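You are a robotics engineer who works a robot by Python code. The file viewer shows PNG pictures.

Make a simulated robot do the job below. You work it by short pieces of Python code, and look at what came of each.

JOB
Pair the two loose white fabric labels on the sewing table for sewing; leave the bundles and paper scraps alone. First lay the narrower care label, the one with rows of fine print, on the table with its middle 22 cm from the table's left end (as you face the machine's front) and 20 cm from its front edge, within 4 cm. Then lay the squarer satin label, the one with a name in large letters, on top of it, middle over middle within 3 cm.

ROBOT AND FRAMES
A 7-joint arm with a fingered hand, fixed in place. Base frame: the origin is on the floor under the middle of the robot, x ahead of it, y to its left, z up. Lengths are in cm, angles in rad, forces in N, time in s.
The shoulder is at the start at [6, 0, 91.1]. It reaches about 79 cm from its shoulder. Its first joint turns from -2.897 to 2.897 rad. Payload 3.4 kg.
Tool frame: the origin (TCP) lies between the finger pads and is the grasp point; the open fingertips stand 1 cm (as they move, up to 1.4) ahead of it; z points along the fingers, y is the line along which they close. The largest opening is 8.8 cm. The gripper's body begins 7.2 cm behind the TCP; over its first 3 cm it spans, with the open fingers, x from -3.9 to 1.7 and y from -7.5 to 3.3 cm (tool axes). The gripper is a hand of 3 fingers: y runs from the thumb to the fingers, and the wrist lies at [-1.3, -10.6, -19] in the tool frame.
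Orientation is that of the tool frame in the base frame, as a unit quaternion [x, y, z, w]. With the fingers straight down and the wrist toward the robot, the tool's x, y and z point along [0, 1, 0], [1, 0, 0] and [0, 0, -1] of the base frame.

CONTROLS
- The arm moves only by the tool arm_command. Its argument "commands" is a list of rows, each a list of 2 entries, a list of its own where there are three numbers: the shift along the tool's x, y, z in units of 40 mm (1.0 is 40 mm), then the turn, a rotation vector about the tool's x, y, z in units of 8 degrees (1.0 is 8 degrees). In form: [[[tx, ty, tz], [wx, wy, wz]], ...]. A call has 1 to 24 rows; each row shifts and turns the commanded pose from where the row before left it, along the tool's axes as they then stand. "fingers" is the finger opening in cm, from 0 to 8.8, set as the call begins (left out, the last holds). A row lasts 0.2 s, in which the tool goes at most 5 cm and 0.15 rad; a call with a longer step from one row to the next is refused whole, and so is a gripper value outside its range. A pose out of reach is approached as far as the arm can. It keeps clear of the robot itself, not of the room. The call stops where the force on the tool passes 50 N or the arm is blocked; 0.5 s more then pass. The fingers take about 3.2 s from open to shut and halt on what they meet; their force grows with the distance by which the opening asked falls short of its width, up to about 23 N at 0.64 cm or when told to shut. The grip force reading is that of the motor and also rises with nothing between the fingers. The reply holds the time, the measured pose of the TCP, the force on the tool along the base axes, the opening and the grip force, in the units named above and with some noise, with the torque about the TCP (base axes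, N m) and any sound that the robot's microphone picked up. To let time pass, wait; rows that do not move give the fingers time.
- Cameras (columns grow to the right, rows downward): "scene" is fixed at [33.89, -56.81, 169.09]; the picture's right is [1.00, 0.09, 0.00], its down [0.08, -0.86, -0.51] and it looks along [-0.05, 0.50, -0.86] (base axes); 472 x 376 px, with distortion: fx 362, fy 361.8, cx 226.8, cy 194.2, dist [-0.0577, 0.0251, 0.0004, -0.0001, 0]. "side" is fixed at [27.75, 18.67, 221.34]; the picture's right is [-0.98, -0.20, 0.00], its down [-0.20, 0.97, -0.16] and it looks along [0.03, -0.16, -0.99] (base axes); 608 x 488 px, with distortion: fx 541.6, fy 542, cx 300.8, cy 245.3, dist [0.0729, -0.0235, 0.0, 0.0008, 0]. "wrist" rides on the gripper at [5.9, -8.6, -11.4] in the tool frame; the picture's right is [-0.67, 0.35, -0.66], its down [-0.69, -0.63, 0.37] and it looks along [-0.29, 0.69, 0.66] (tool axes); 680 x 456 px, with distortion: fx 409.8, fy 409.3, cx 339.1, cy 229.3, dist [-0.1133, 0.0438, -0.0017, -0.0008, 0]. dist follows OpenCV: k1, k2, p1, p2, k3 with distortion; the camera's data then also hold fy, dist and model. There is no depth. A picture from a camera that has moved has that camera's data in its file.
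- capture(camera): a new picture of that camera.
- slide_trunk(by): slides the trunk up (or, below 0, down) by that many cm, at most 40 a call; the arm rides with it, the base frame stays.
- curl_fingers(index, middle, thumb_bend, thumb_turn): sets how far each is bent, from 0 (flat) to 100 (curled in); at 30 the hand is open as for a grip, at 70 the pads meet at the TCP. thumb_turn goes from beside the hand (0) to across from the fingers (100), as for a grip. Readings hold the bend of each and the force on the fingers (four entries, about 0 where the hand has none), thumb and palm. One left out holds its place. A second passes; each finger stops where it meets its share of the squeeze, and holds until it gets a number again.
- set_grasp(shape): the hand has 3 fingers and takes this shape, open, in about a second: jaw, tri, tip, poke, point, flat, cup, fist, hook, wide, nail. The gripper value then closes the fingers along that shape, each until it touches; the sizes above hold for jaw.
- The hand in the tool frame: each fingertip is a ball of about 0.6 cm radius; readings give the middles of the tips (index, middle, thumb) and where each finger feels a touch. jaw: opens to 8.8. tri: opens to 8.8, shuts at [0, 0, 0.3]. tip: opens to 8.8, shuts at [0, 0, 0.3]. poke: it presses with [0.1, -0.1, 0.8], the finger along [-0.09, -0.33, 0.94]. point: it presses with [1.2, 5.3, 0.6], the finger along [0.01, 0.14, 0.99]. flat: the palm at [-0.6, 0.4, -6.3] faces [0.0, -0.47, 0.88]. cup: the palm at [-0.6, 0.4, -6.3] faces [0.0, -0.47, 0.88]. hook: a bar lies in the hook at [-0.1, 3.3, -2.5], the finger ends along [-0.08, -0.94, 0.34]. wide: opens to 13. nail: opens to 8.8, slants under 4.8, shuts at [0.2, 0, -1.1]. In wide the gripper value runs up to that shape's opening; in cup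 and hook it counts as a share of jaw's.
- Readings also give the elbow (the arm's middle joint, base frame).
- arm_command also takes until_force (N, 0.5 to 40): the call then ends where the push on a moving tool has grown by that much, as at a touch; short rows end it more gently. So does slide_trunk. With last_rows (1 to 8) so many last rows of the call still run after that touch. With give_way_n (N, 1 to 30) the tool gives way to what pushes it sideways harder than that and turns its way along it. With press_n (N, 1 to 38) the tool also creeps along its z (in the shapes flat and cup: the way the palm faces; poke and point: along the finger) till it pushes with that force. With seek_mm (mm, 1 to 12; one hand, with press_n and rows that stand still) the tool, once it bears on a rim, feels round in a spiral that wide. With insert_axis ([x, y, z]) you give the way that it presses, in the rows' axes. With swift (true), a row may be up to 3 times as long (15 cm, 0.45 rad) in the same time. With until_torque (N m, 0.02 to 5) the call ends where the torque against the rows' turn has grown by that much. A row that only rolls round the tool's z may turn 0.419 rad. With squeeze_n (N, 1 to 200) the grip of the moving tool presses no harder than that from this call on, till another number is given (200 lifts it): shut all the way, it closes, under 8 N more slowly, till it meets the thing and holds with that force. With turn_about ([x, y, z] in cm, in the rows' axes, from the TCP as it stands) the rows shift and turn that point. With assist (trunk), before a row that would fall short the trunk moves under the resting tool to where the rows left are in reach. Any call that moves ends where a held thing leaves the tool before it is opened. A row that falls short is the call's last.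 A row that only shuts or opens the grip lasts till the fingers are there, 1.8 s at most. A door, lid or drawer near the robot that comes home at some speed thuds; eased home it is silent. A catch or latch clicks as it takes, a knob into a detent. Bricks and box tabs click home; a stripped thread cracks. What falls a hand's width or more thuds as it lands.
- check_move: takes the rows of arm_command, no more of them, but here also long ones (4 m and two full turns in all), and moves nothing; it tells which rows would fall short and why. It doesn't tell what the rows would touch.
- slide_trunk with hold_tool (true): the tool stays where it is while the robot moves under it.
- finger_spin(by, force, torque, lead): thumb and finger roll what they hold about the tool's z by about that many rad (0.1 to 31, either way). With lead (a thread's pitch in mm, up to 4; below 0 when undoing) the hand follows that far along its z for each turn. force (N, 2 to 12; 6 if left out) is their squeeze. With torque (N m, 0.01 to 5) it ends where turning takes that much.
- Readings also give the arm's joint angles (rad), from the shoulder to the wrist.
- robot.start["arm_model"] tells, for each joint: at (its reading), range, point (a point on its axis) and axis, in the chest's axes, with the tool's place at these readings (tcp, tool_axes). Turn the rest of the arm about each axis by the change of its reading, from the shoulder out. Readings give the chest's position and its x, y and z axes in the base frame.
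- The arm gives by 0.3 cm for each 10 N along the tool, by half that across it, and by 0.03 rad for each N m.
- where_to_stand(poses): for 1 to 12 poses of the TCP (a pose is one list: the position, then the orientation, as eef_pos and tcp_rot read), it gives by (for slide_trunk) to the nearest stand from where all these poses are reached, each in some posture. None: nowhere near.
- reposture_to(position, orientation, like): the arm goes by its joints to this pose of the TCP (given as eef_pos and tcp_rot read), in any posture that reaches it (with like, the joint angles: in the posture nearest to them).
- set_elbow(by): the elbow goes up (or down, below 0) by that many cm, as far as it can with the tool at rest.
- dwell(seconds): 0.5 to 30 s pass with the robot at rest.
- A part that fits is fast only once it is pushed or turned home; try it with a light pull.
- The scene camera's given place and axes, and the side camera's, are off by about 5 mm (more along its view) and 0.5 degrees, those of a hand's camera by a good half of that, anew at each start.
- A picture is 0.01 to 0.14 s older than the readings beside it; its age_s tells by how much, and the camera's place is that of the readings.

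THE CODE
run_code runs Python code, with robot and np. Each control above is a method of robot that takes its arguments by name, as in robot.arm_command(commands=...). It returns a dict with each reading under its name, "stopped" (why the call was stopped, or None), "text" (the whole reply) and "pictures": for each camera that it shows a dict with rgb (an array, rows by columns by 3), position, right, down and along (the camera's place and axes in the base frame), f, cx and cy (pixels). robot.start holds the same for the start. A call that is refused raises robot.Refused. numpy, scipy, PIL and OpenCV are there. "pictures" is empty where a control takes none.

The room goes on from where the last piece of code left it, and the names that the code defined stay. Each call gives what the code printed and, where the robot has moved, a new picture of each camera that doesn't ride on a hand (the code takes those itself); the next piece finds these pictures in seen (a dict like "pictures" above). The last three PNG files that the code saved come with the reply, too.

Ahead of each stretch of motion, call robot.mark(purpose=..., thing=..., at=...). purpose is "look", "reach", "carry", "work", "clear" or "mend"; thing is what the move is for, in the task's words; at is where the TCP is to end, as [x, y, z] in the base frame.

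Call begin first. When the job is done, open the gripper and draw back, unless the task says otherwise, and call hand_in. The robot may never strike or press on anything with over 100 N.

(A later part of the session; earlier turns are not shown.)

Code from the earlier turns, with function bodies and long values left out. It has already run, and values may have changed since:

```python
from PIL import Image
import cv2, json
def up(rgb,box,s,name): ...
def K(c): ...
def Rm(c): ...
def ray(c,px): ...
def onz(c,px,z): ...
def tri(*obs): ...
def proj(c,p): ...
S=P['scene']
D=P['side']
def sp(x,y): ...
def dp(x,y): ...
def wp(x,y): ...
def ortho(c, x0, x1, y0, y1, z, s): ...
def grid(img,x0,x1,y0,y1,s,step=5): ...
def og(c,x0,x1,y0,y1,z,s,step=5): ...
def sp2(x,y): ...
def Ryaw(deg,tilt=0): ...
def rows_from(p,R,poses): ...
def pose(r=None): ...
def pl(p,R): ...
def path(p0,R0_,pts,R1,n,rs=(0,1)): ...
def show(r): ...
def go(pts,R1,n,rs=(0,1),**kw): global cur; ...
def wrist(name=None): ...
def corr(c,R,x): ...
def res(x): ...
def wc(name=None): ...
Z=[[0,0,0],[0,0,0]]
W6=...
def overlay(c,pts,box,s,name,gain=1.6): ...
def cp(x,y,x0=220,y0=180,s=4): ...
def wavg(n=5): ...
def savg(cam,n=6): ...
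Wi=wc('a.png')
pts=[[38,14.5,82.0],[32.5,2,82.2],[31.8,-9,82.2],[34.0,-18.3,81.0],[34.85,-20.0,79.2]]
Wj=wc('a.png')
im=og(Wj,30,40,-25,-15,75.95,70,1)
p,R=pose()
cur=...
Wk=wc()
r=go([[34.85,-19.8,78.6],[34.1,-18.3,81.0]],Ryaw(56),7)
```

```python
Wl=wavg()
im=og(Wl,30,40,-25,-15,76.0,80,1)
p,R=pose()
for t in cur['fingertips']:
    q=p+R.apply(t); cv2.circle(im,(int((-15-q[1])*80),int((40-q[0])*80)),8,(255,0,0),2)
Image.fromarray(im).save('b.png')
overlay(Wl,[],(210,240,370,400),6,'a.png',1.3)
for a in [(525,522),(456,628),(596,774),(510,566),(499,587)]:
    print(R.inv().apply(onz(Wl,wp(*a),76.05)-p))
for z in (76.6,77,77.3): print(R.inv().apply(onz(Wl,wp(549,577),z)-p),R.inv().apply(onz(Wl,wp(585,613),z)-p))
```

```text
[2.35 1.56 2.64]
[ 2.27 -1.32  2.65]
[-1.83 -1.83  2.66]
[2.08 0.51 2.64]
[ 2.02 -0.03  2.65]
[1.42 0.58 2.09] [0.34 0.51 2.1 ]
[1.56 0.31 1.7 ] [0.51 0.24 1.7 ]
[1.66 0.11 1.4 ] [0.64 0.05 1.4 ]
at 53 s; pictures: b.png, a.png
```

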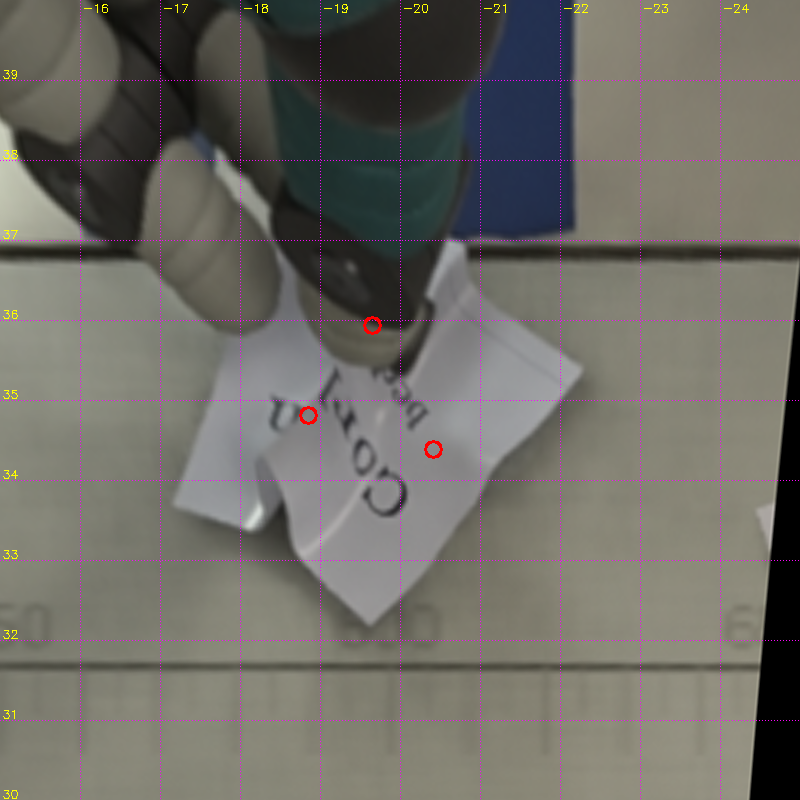

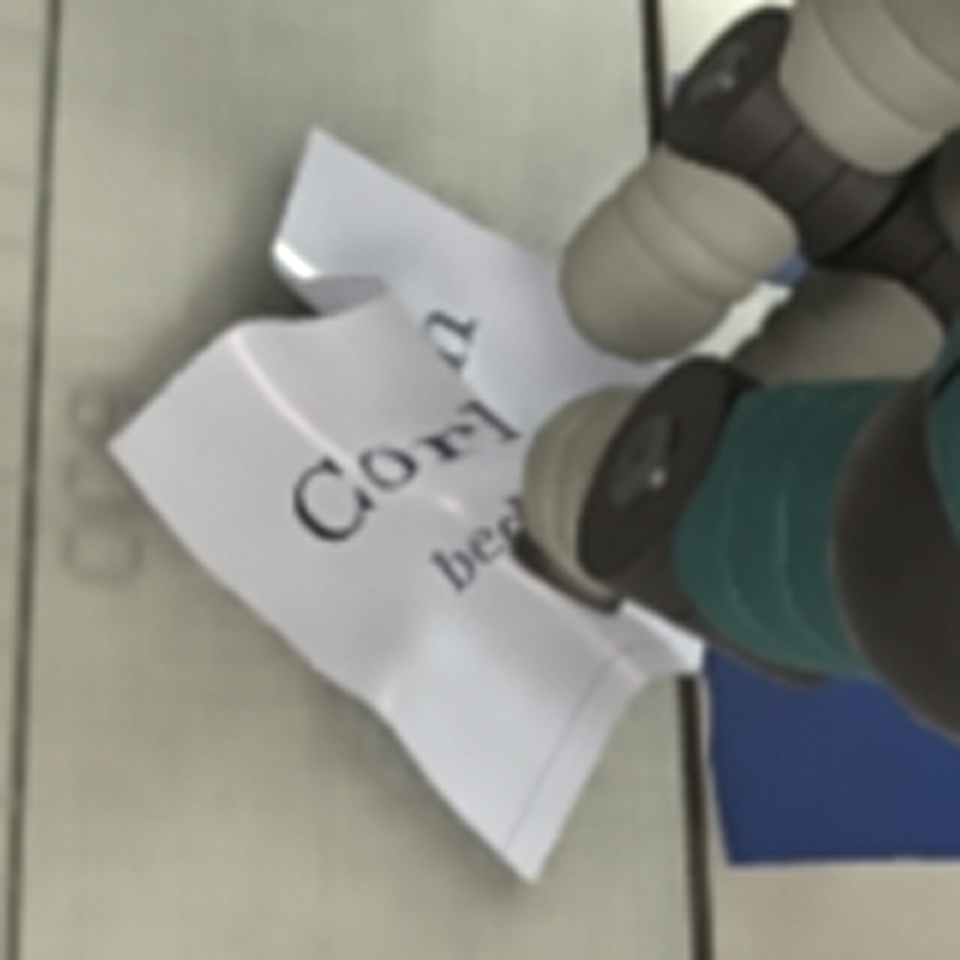

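```python
p,R=pose()
g=p+R.apply([0.1,0.08,0]); g[2]=77.15
robot.mark(purpose='mend',thing='satin label',at=[float(g[0]),float(g[1]),77.05])
r=go([g],Ryaw(57),6,fingers=0.65,until_force=2.5)
Wm1=wc(); overlay(Wm1,[],(220,180,460,420),4,'a.png',1.3)
cur=robot.arm_command(commands=[Z]*2,press_n=4); show(cur)
cur=robot.arm_command(commands=[Z]*4,press_n=4,fingers=0); print(cur['text'])
Wm2=wc(); overlay(Wm2,[],(220,180,460,420),4,'b.png',1.3);
```

```text
{'stopped': None, 'time_s': 55.5, 'eef_pos': [34.72, -19.57, 77.2], 'tcp_rot': [0.285, 0.959, -0.002, -0.001], 'force': [0.7, -0.1, -0.4], 'gripper_width': 0.69, 'grip_force': 0.0, 'finger forces': [0.0, 0.0, 0.1, 0.1, 0.1, 0.0], 'fingertips': [[0.44, 1.0, 0.34], [-0.86, 0.97, 0.46], [0.05, -0.95, 0.27]], 'joint angles': [1.332, 0.148, 0.496, 1.684, 0.548, 1.517, -1.911]}
{'stopped': None, 'time_s': 56.4, 'eef_pos': [34.8, -19.68, 77.02], 'tcp_rot': [0.285, 0.958, 0.001, -0.001], 'force': [0.7, -0.8, 1.4], 'gripper_width': 0.7, 'grip_force': 0.0, 'finger forces': [0.1, 0.1, 0.0, 0.0, 0.0, 0.1], 'fingertips': [[0.44, 1.0, 0.34], [-0.88, 0.88, 0.35], [-0.02, -1.01, 0.23]], 'joint angles': [1.332, 0.154, 0.494, 1.688, 0.552, 1.515, -1.915]}
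time_s: 58.2
eef_pos: [34.72, -19.57, 77.16]
tcp_rot: [0.285, 0.958, 0.002, 0.0]
force: [0.5, -0.4, 2.3]
mean force: [0.21, 0.2, 4.0]
ft_torque: [-0.01, 0.0, 0.03]
gripper_width: 0.0
grip_force: 22.3
shape: jaw
bend: [70.0, 71.0, 32.0, 100.0]
finger forces: [0.0, 0.1, 0.0, 0.0, 0.0, 0.0]
fingertips: [[0.59, 0.22, 0.41], [-0.88, 0.1, 0.42], [-0.01, -0.4, 0.44]]
joint angles: [1.332, 0.15, 0.494, 1.689, 0.553, 1.517, -1.916]
elbow: [9.19, -6.35, 100.57]
joints allow a turn about the tool's z of: [4.189, -1.222]
trunk travel left (down, up): [-22.5, 36.5]
chest position: [-0.11, -0.03, 75.11]
chest axes: [[1.0, 0.0, 0.0007], [0.0, 1.0, -0.0002], [-0.0007, 0.0002, 1.0]]
at 58 s; pictures: scene, side, a.png, b.png
```

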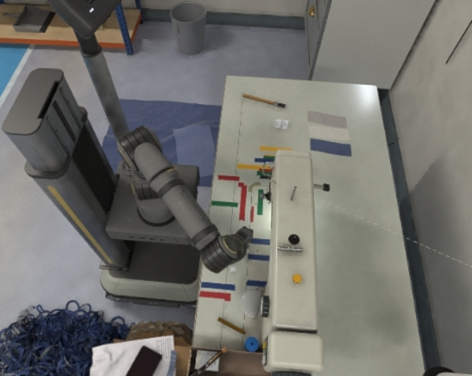

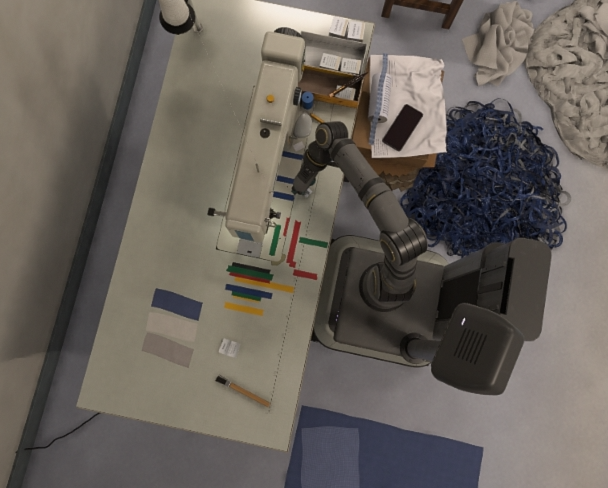

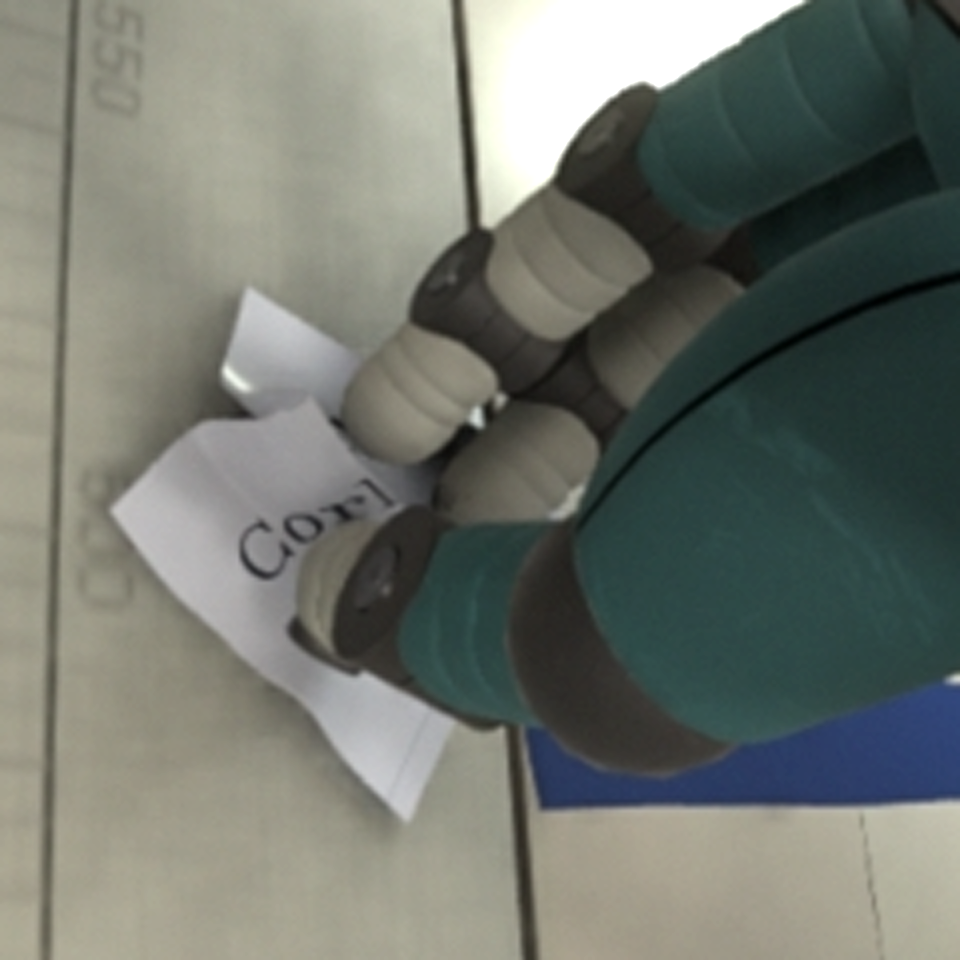

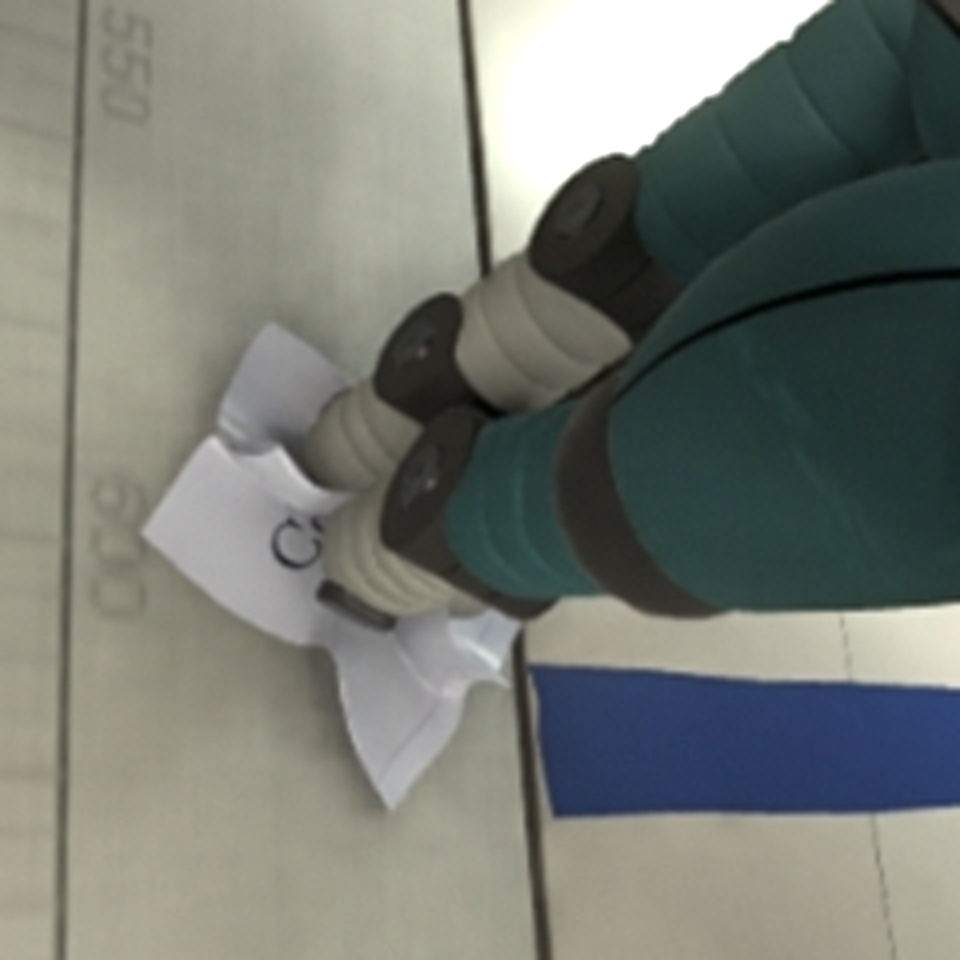

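```python
robot.mark(purpose='carry',thing='satin label',at=[45.6,25.8,77.2])
r=go([[34.7,-19.55,78.7],[34.0,-18.1,81.0]],Ryaw(56),7); print(cur['bend'])
Wn=wc('a.png')
```

```text
{'stopped': None, 'time_s': 60.4, 'eef_pos': [33.95, -18.23, 80.77], 'tcp_rot': [0.289, 0.957, 0.001, 0.001], 'force': [0.2, -0.9, -0.8], 'gripper_width': 0.0, 'grip_force': 23.5, 'finger forces': [0.0, 0.0, 0.0, 0.1, 0.0, 0.0], 'fingertips': [[0.59, 0.22, 0.41], [-0.88, 0.1, 0.42], [-0.13, -0.38, 0.31]], 'joint angles': [1.335, 0.066, 0.483, 1.66, 0.592, 1.609, -1.868]}
[70.0, 71.0, 32.0, 100.0]
at 60 s; pictures: scene, side, a.png
```

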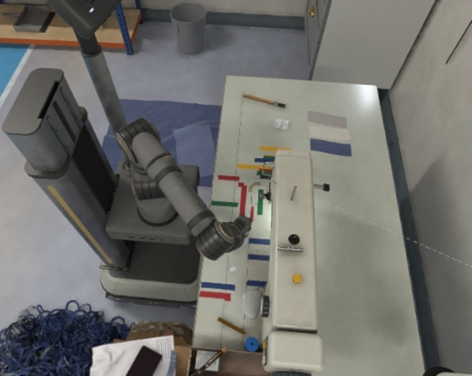

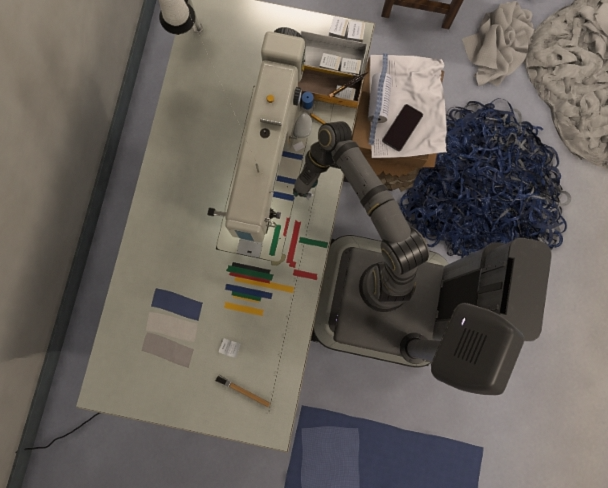

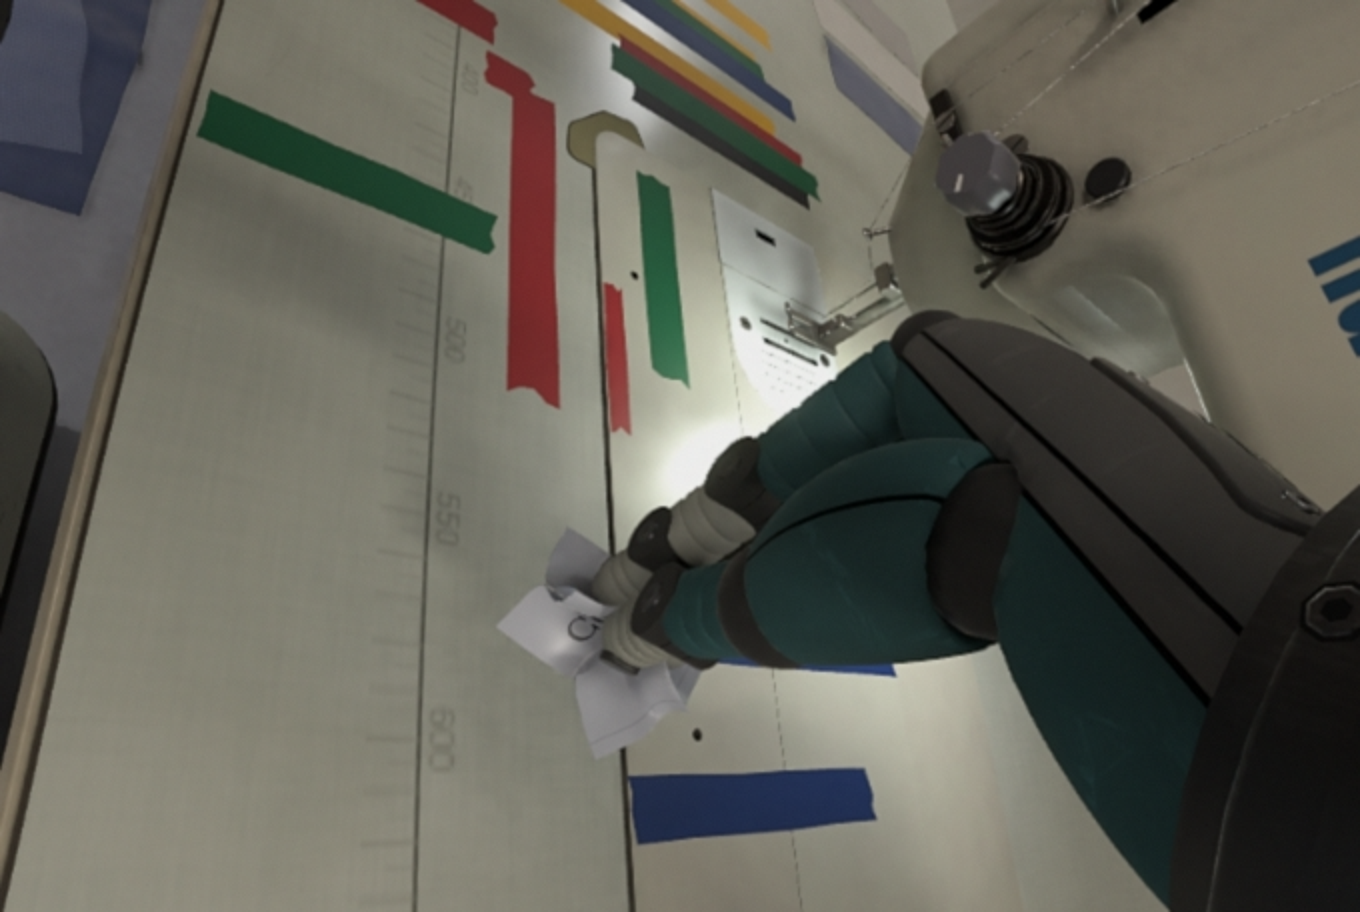

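```python
p,R=pose()
pts=[[31.8,-9,82.2],[32.5,2,82.2],[38,14.5,82.0],[44.6,24.4,80.6],[45.55,25.8,78.8]]
ck=robot.check_move(commands=rows_from(p,R,path(p,R,pts,Ryaw(-5),24,(0.03,0.8))))['text'];print(ck)
if ck.startswith('every'):
    r=go(pts,Ryaw(-5),24,(0.03,0.8)); print(r['elbow'],r['bend'])
    Wo=wc(); overlay(Wo,[],(200,180,440,420),4,'a.png',1.3)
    Image.fromarray(og(Wo,41,50,22,30,76.0,80,1)).save('c.png')
```

```text
every row is in reach
fingertips at the last pose, as now bent (base frame): [[46.1, 26.5, 78.2], [45.8, 25.0, 78.2], [45.4, 25.8, 78.3]]
{'stopped': None, 'time_s': 65.9, 'eef_pos': [45.76, 25.88, 78.69], 'tcp_rot': [0.738, 0.675, -0.002, 0.002], 'force': [11.4, -3.9, 1.2], 'gripper_width': 0.0, 'grip_force': 22.6, 'finger forces': [0.0, 0.1, 0.0, 0.1, 0.0, 0.0], 'fingertips': [[0.6, 0.13, 0.2], [-0.83, 0.28, 0.53], [-0.16, -0.11, 0.28]], 'joint angles': [1.44, -1.169, 1.204, 1.597, 1.101, 1.251, 0.045]}
[6.0, 23.64, 86.37] [71.0, 69.0, 70.0, 100.0]
at 66 s; pictures: scene, side, a.png, c.png
```

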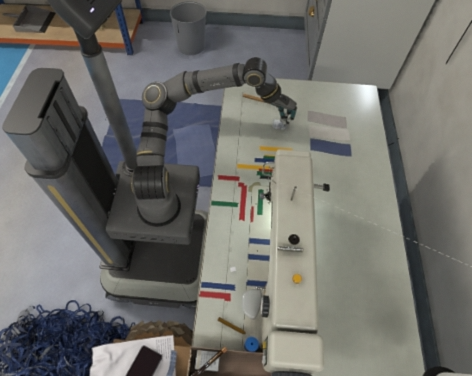

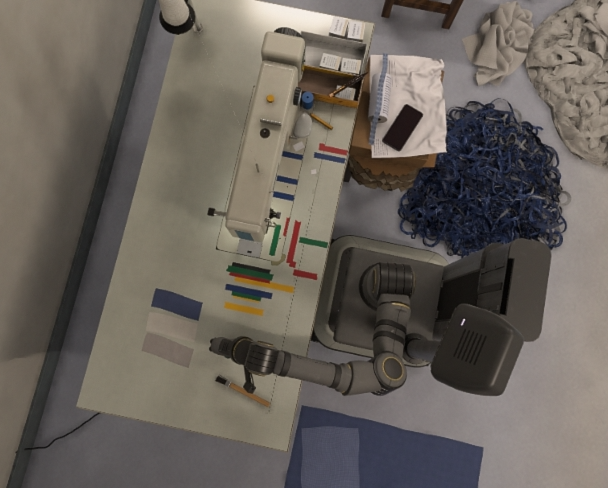

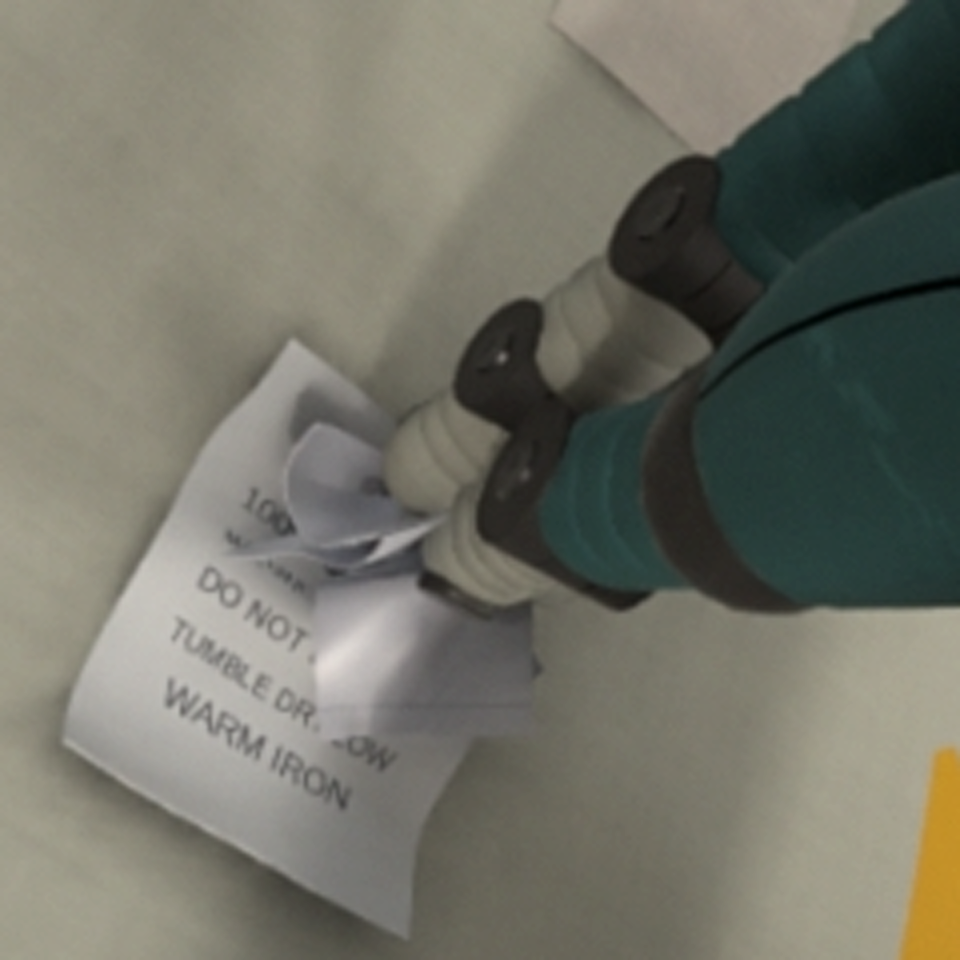

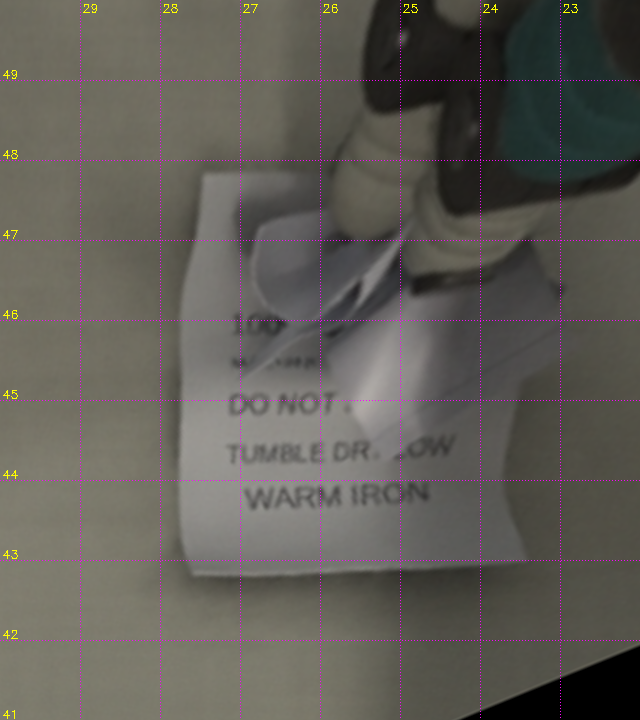

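```python
print(r['text'])
a=wc(); b=wc()
Image.fromarray(np.hstack([overlay(c,[],(210,250,370,420),5,None,1.4) for c in (a,b)])).save('a.png')
Sg=savg('scene',3); up(Sg['rgb'],(262,102,306,142),20,'b.png')
up(Sg['rgb'],(80,30,330,200),4,'c.png')
```

```text
time_s: 65.9
eef_pos: [45.76, 25.88, 78.69]
tcp_rot: [0.738, 0.675, -0.002, 0.002]
force: [11.4, -3.9, 1.2]
ft_torque: [0.04, 0.09, -0.06]
gripper_width: 0.0
grip_force: 22.6
shape: jaw
bend: [71.0, 69.0, 70.0, 100.0]
finger forces: [0.0, 0.1, 0.0, 0.1, 0.0, 0.0]
fingertips: [[0.6, 0.13, 0.2], [-0.83, 0.28, 0.53], [-0.16, -0.11, 0.28]]
joint angles: [1.44, -1.169, 1.204, 1.597, 1.101, 1.251, 0.045]
elbow: [6.0, 23.64, 86.37]
joints allow a turn about the tool's z of: [1.222, -2.269]
trunk travel left (down, up): [-22.5, 36.5]
chest position: [-0.05, 0.07, 75.1]
chest axes: [[1.0, 0.0, 0.0005], [0.0, 1.0, -0.0012], [-0.0005, 0.0012, 1.0]]
at 67 s; pictures: a.png, b.png, c.png
```

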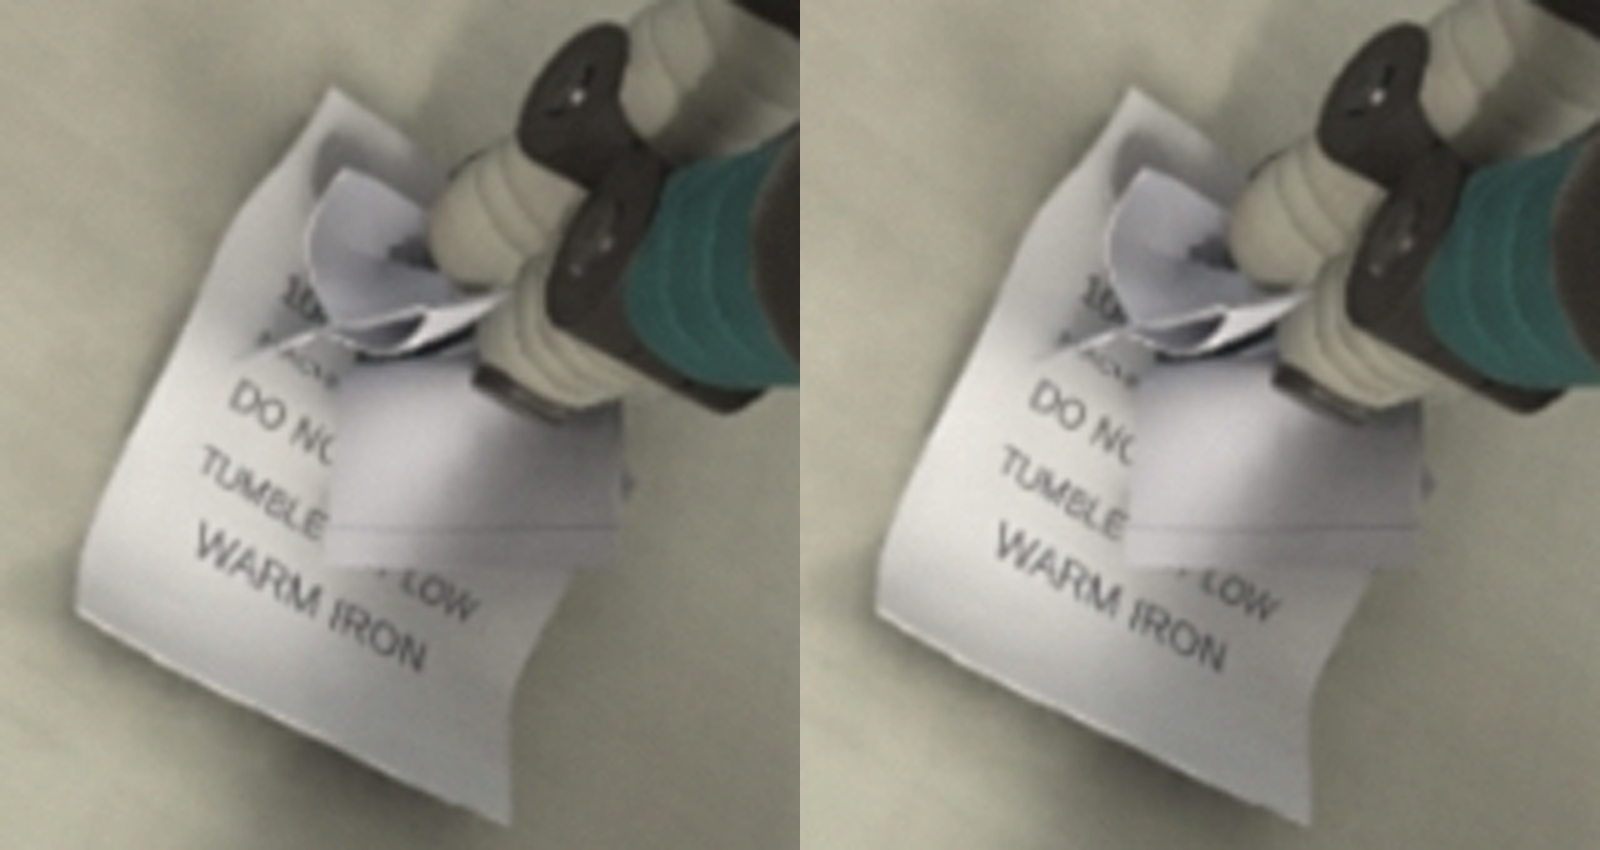

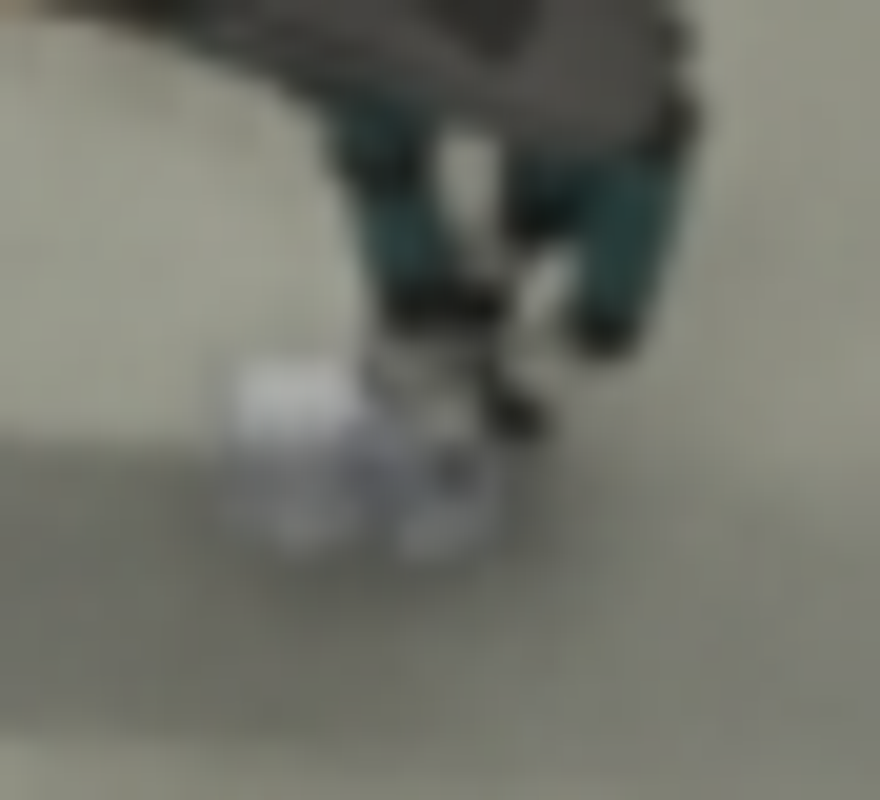

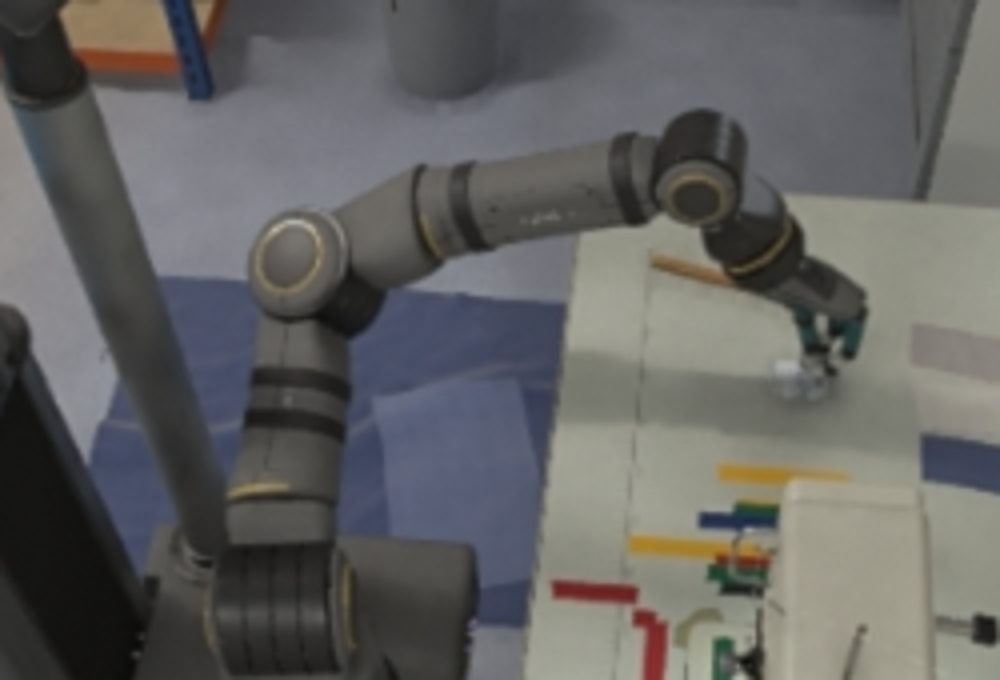

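```python
robot.mark(purpose='clear',thing='satin label',at=[45.7,25.9,78.7])
cur=robot.arm_command(commands=[Z]*4,fingers=3.2); show(cur)
Wp=wavg(3); overlay(Wp,[],(200,220,390,410),5,'a.png',1.4)
Image.fromarray(og(Wp,41,50,22,30,76.2,80,1)).save('c.png')
Sg=savg('scene',3); up(Sg['rgb'],(262,102,306,142),20,'b.png')
```

```text
{'stopped': None, 'time_s': 68.3, 'eef_pos': [45.76, 25.87, 78.68], 'tcp_rot': [0.738, 0.675, -0.003, 0.003], 'force': [0.2, -0.2, 1.2], 'gripper_width': 3.32, 'grip_force': 0.0, 'finger forces': [0.1, 0.1, 0.1, 0.0, 0.0, 0.1], 'fingertips': [[0.5, 2.19, 0.32], [-1.0, 2.23, 0.29], [0.01, -2.35, 0.12]], 'joint angles': [1.44, -1.169, 1.204, 1.597, 1.101, 1.251, 0.044]}
at 68 s; pictures: scene, side, a.png, c.png, b.png
```

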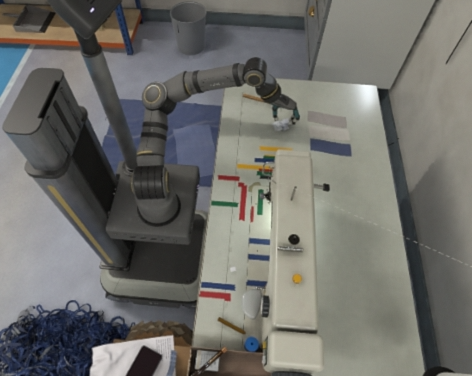

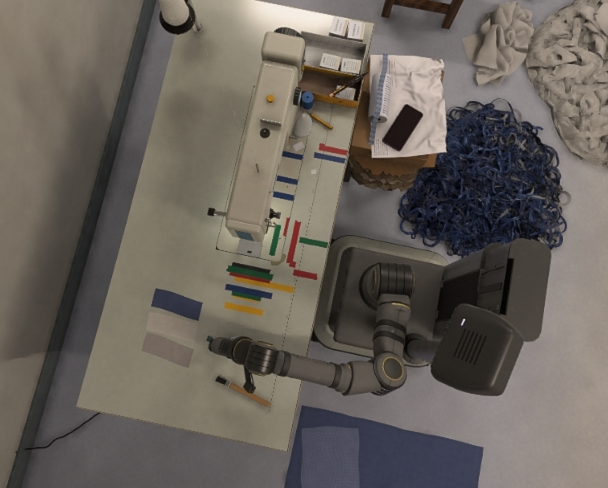

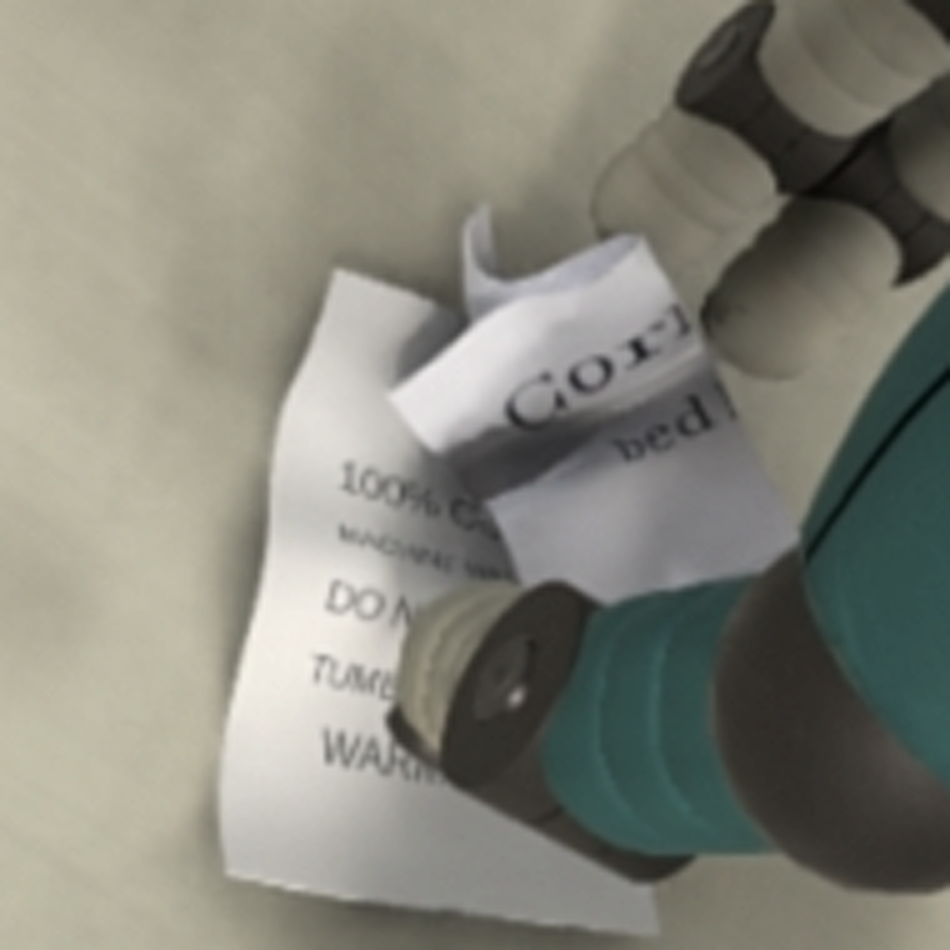

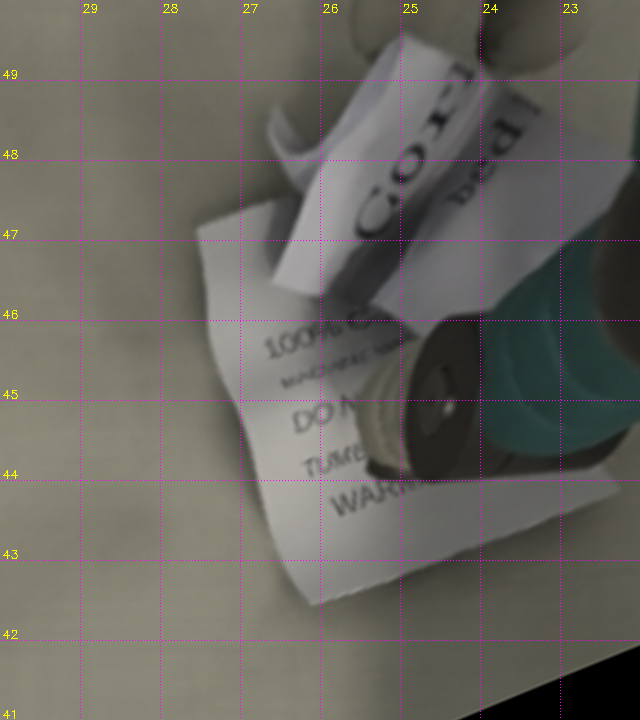

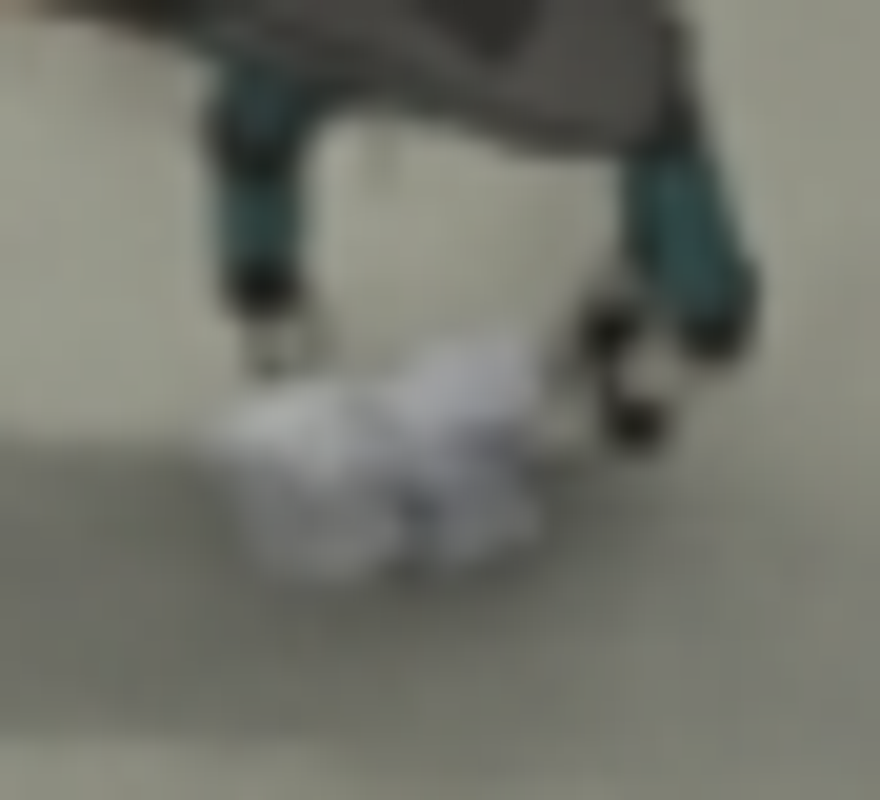

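```python
Wq=wavg(4); overlay(Wq,[],(230,240,390,400),6,'a.png',1.4)
Sg=savg('scene',6); up(Sg['rgb'],(262,102,306,142),20,'b.png')
Dg=savg('side',4); up(Dg['rgb'],(200,320,260,370),16,'c.png')
```

```text
at 68 s; pictures: a.png, b.png, c.png
```

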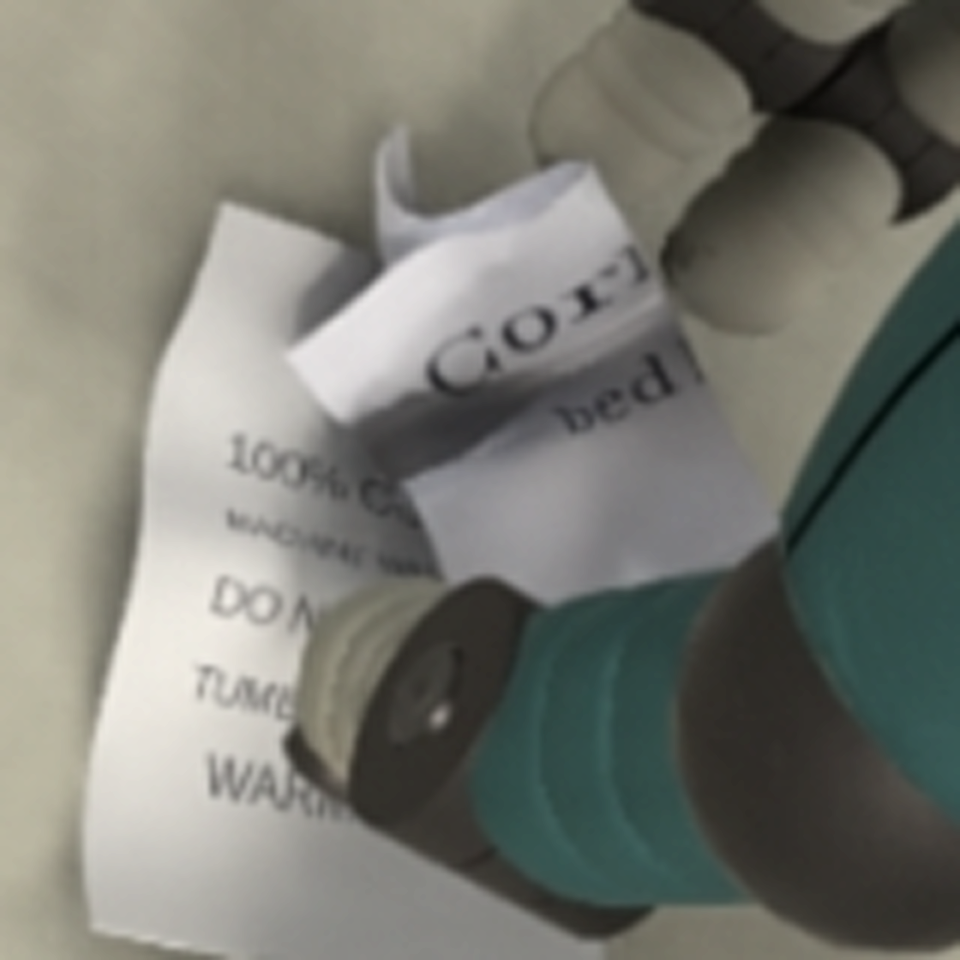

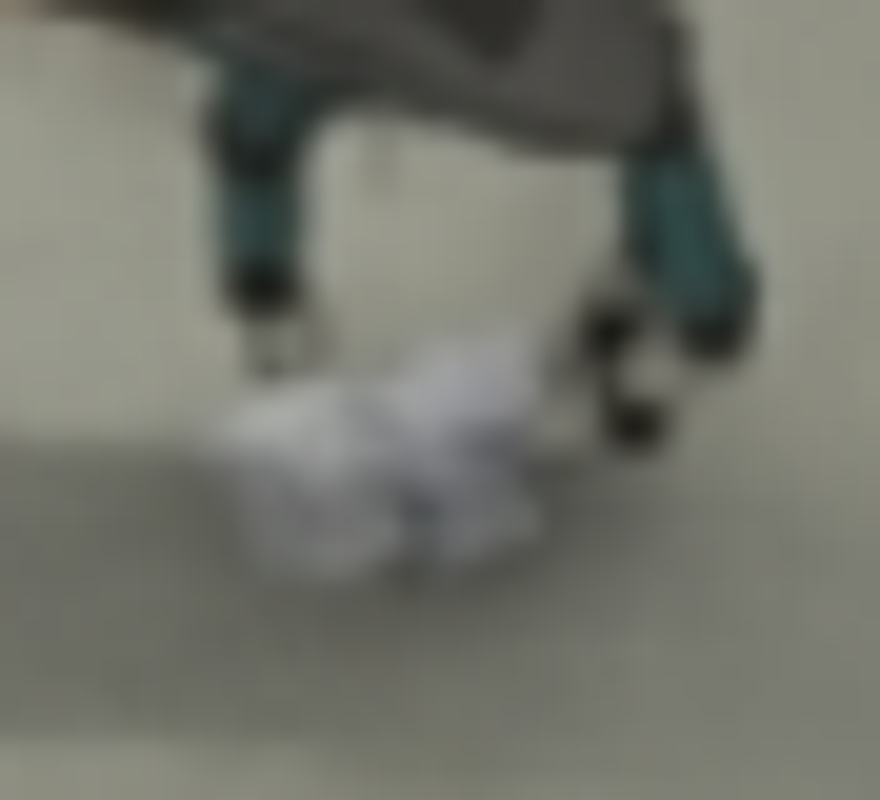

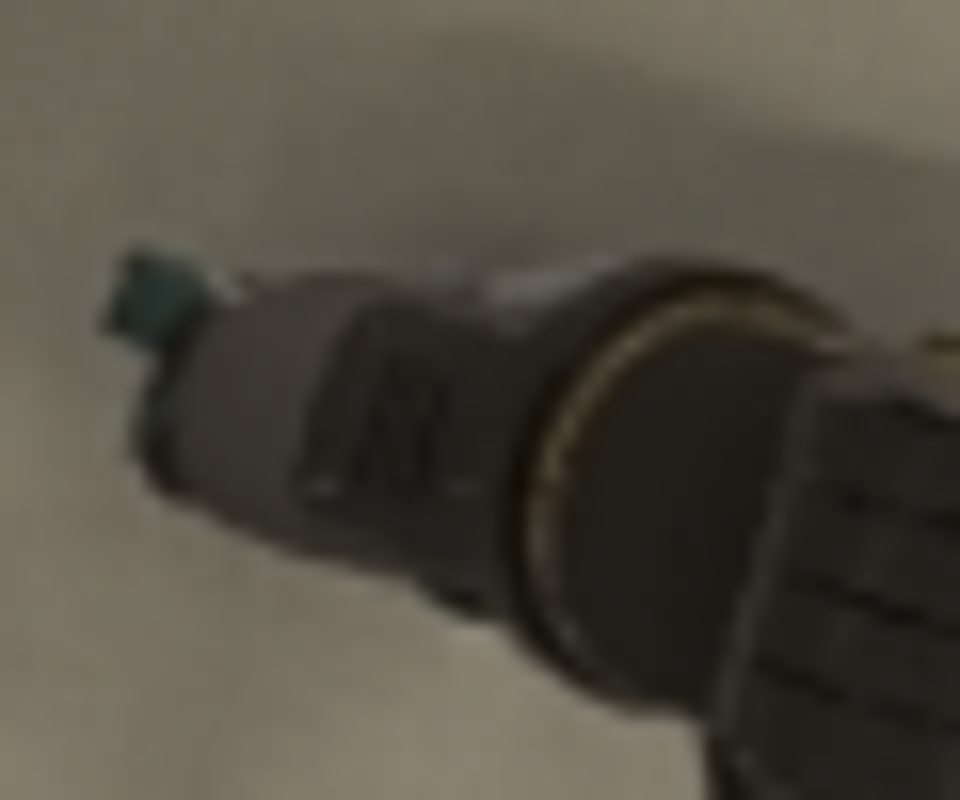

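```python
# align the fixed cameras with the wrist camera near the target
ref=[((433,183),sp(513,204),(60+516/4,250+471/4)),((560,306),sp(511,243),(60+535/4,250+397/4)),((608,342),sp(514,262),(60+541/4,250+368/4))]
pw=[onz(Wi,wp(*a),76.0) for a,_,_ in ref]
pw.append(onz(W6,wp(922,735),75.9)); ref.append((None,sp(448,353),(60+656/4,250+230/4)))
for q,(a,s_,d_) in zip(pw,ref): print(q,onz(S,s_,q[2])-q,onz(D,(d_[0]-.4,d_[1]-.4),q[2])-q)
oS=np.mean([onz(S,s_,q[2])-q for q,(a,s_,d_) in zip(pw,ref)],0); oD=np.mean([onz(D,(d_[0]-.4,d_[1]-.4),q[2])-q for q,(a,s_,d_) in zip(pw,ref)],0)
def fix(c,o): c=dict(c); c['position']=c['position']-o; return c
Sf=fix(Sg,oS)
w6=lambda x,y: cp(x,y,230,240,6); s20=lambda x,y: cp(x,y,262,102,20)
print('care near-left',tri((Wq,w6(92,928)),(Sf,s20(200,425))))
print('ridge left',tri((Wq,w6(587,160)),(Sf,s20(525,325))))
print('near corner left',tri((Wq,w6(287,357)),(Sf,s20(415,345))))
print('thumb nail',tri((Wq,w6(300,760)),(Sf,s20(265,372))))
for nm,a in dict(ridgeL=(587,160),ridgeR=(785,530),nearL=(287,357),pleat=(403,485),farL=(402,122),valleyL=(380,240)).items():
    print(nm,[onz(Wq,w6(*a),z) for z in (76.3,77,77.7,78.4)])
p,R=pose()
overlay(Sf,[(p+R.apply(t),(255,0,0)) for t in cur['fingertips']]+[(onz(Wq,w6(*a),z),c) for a,c in (((587,160),(0,255,0)),((785,530),(0,255,255)),((287,357),(255,255,0)),((402,122),(255,0,255))) for z in (76.3,77,77.7,78.4)],(262,102,306,142),20,'b.png',1.3);
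```

```text
[54.66 32.8  76.  ] [-0.67  0.93  0.  ] [-0.04  0.46 -0.  ]
[54.47 28.   76.  ] [-0.78  1.19  0.  ] [0.06 0.43 0.  ]
[54.74 26.22 76.  ] [-0.85  0.86  0.  ] [-0.15  0.33  0.  ]
[49.11 16.11 75.9 ] [-0.81  0.81  0.  ] [0.15 0.16 0.  ]
care near-left (array([42.4 , 26.02, 76.02]), [0.1, 0.1])
ridge left (array([47.46, 26.34, 78.68]), [0.05, 0.05])
near corner left (array([45.8 , 27.03, 77.24]), [0.03, 0.03])
thumb nail (array([43.35, 25.95, 77.54]), [0.13, 0.13])
ridgeL [array([49.51, 25.05, 76.3 ]), array([48.92, 25.43, 77.  ]), array([48.33, 25.81, 77.7 ]), array([47.75, 26.19, 78.4 ])]
ridgeR [array([47.9, 22.1, 76.3]), array([47.4 , 22.63, 77.  ]), array([46.89, 23.16, 77.7 ]), array([46.39, 23.69, 78.4 ])]
nearL [array([46.41, 26.63, 76.3 ]), array([45.98, 26.93, 77.  ]), array([45.55, 27.24, 77.7 ]), array([45.12, 27.54, 78.4 ])]
pleat [array([46.15, 25.41, 76.3 ]), array([45.73, 25.77, 77.  ]), array([45.32, 26.14, 77.7 ]), array([44.9, 26.5, 78.4])]
farL [array([48.62, 26.63, 76.3 ]), array([48.08, 26.93, 77.  ]), array([47.54, 27.23, 77.7 ]), array([47.  , 27.53, 78.4 ])]
valleyL [array([47.66, 26.38, 76.3 ]), array([47.17, 26.69, 77.  ]), array([46.68, 27.01, 77.7 ]), array([46.18, 27.32, 78.4 ])]
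at 68 s; pictures: b.png
```

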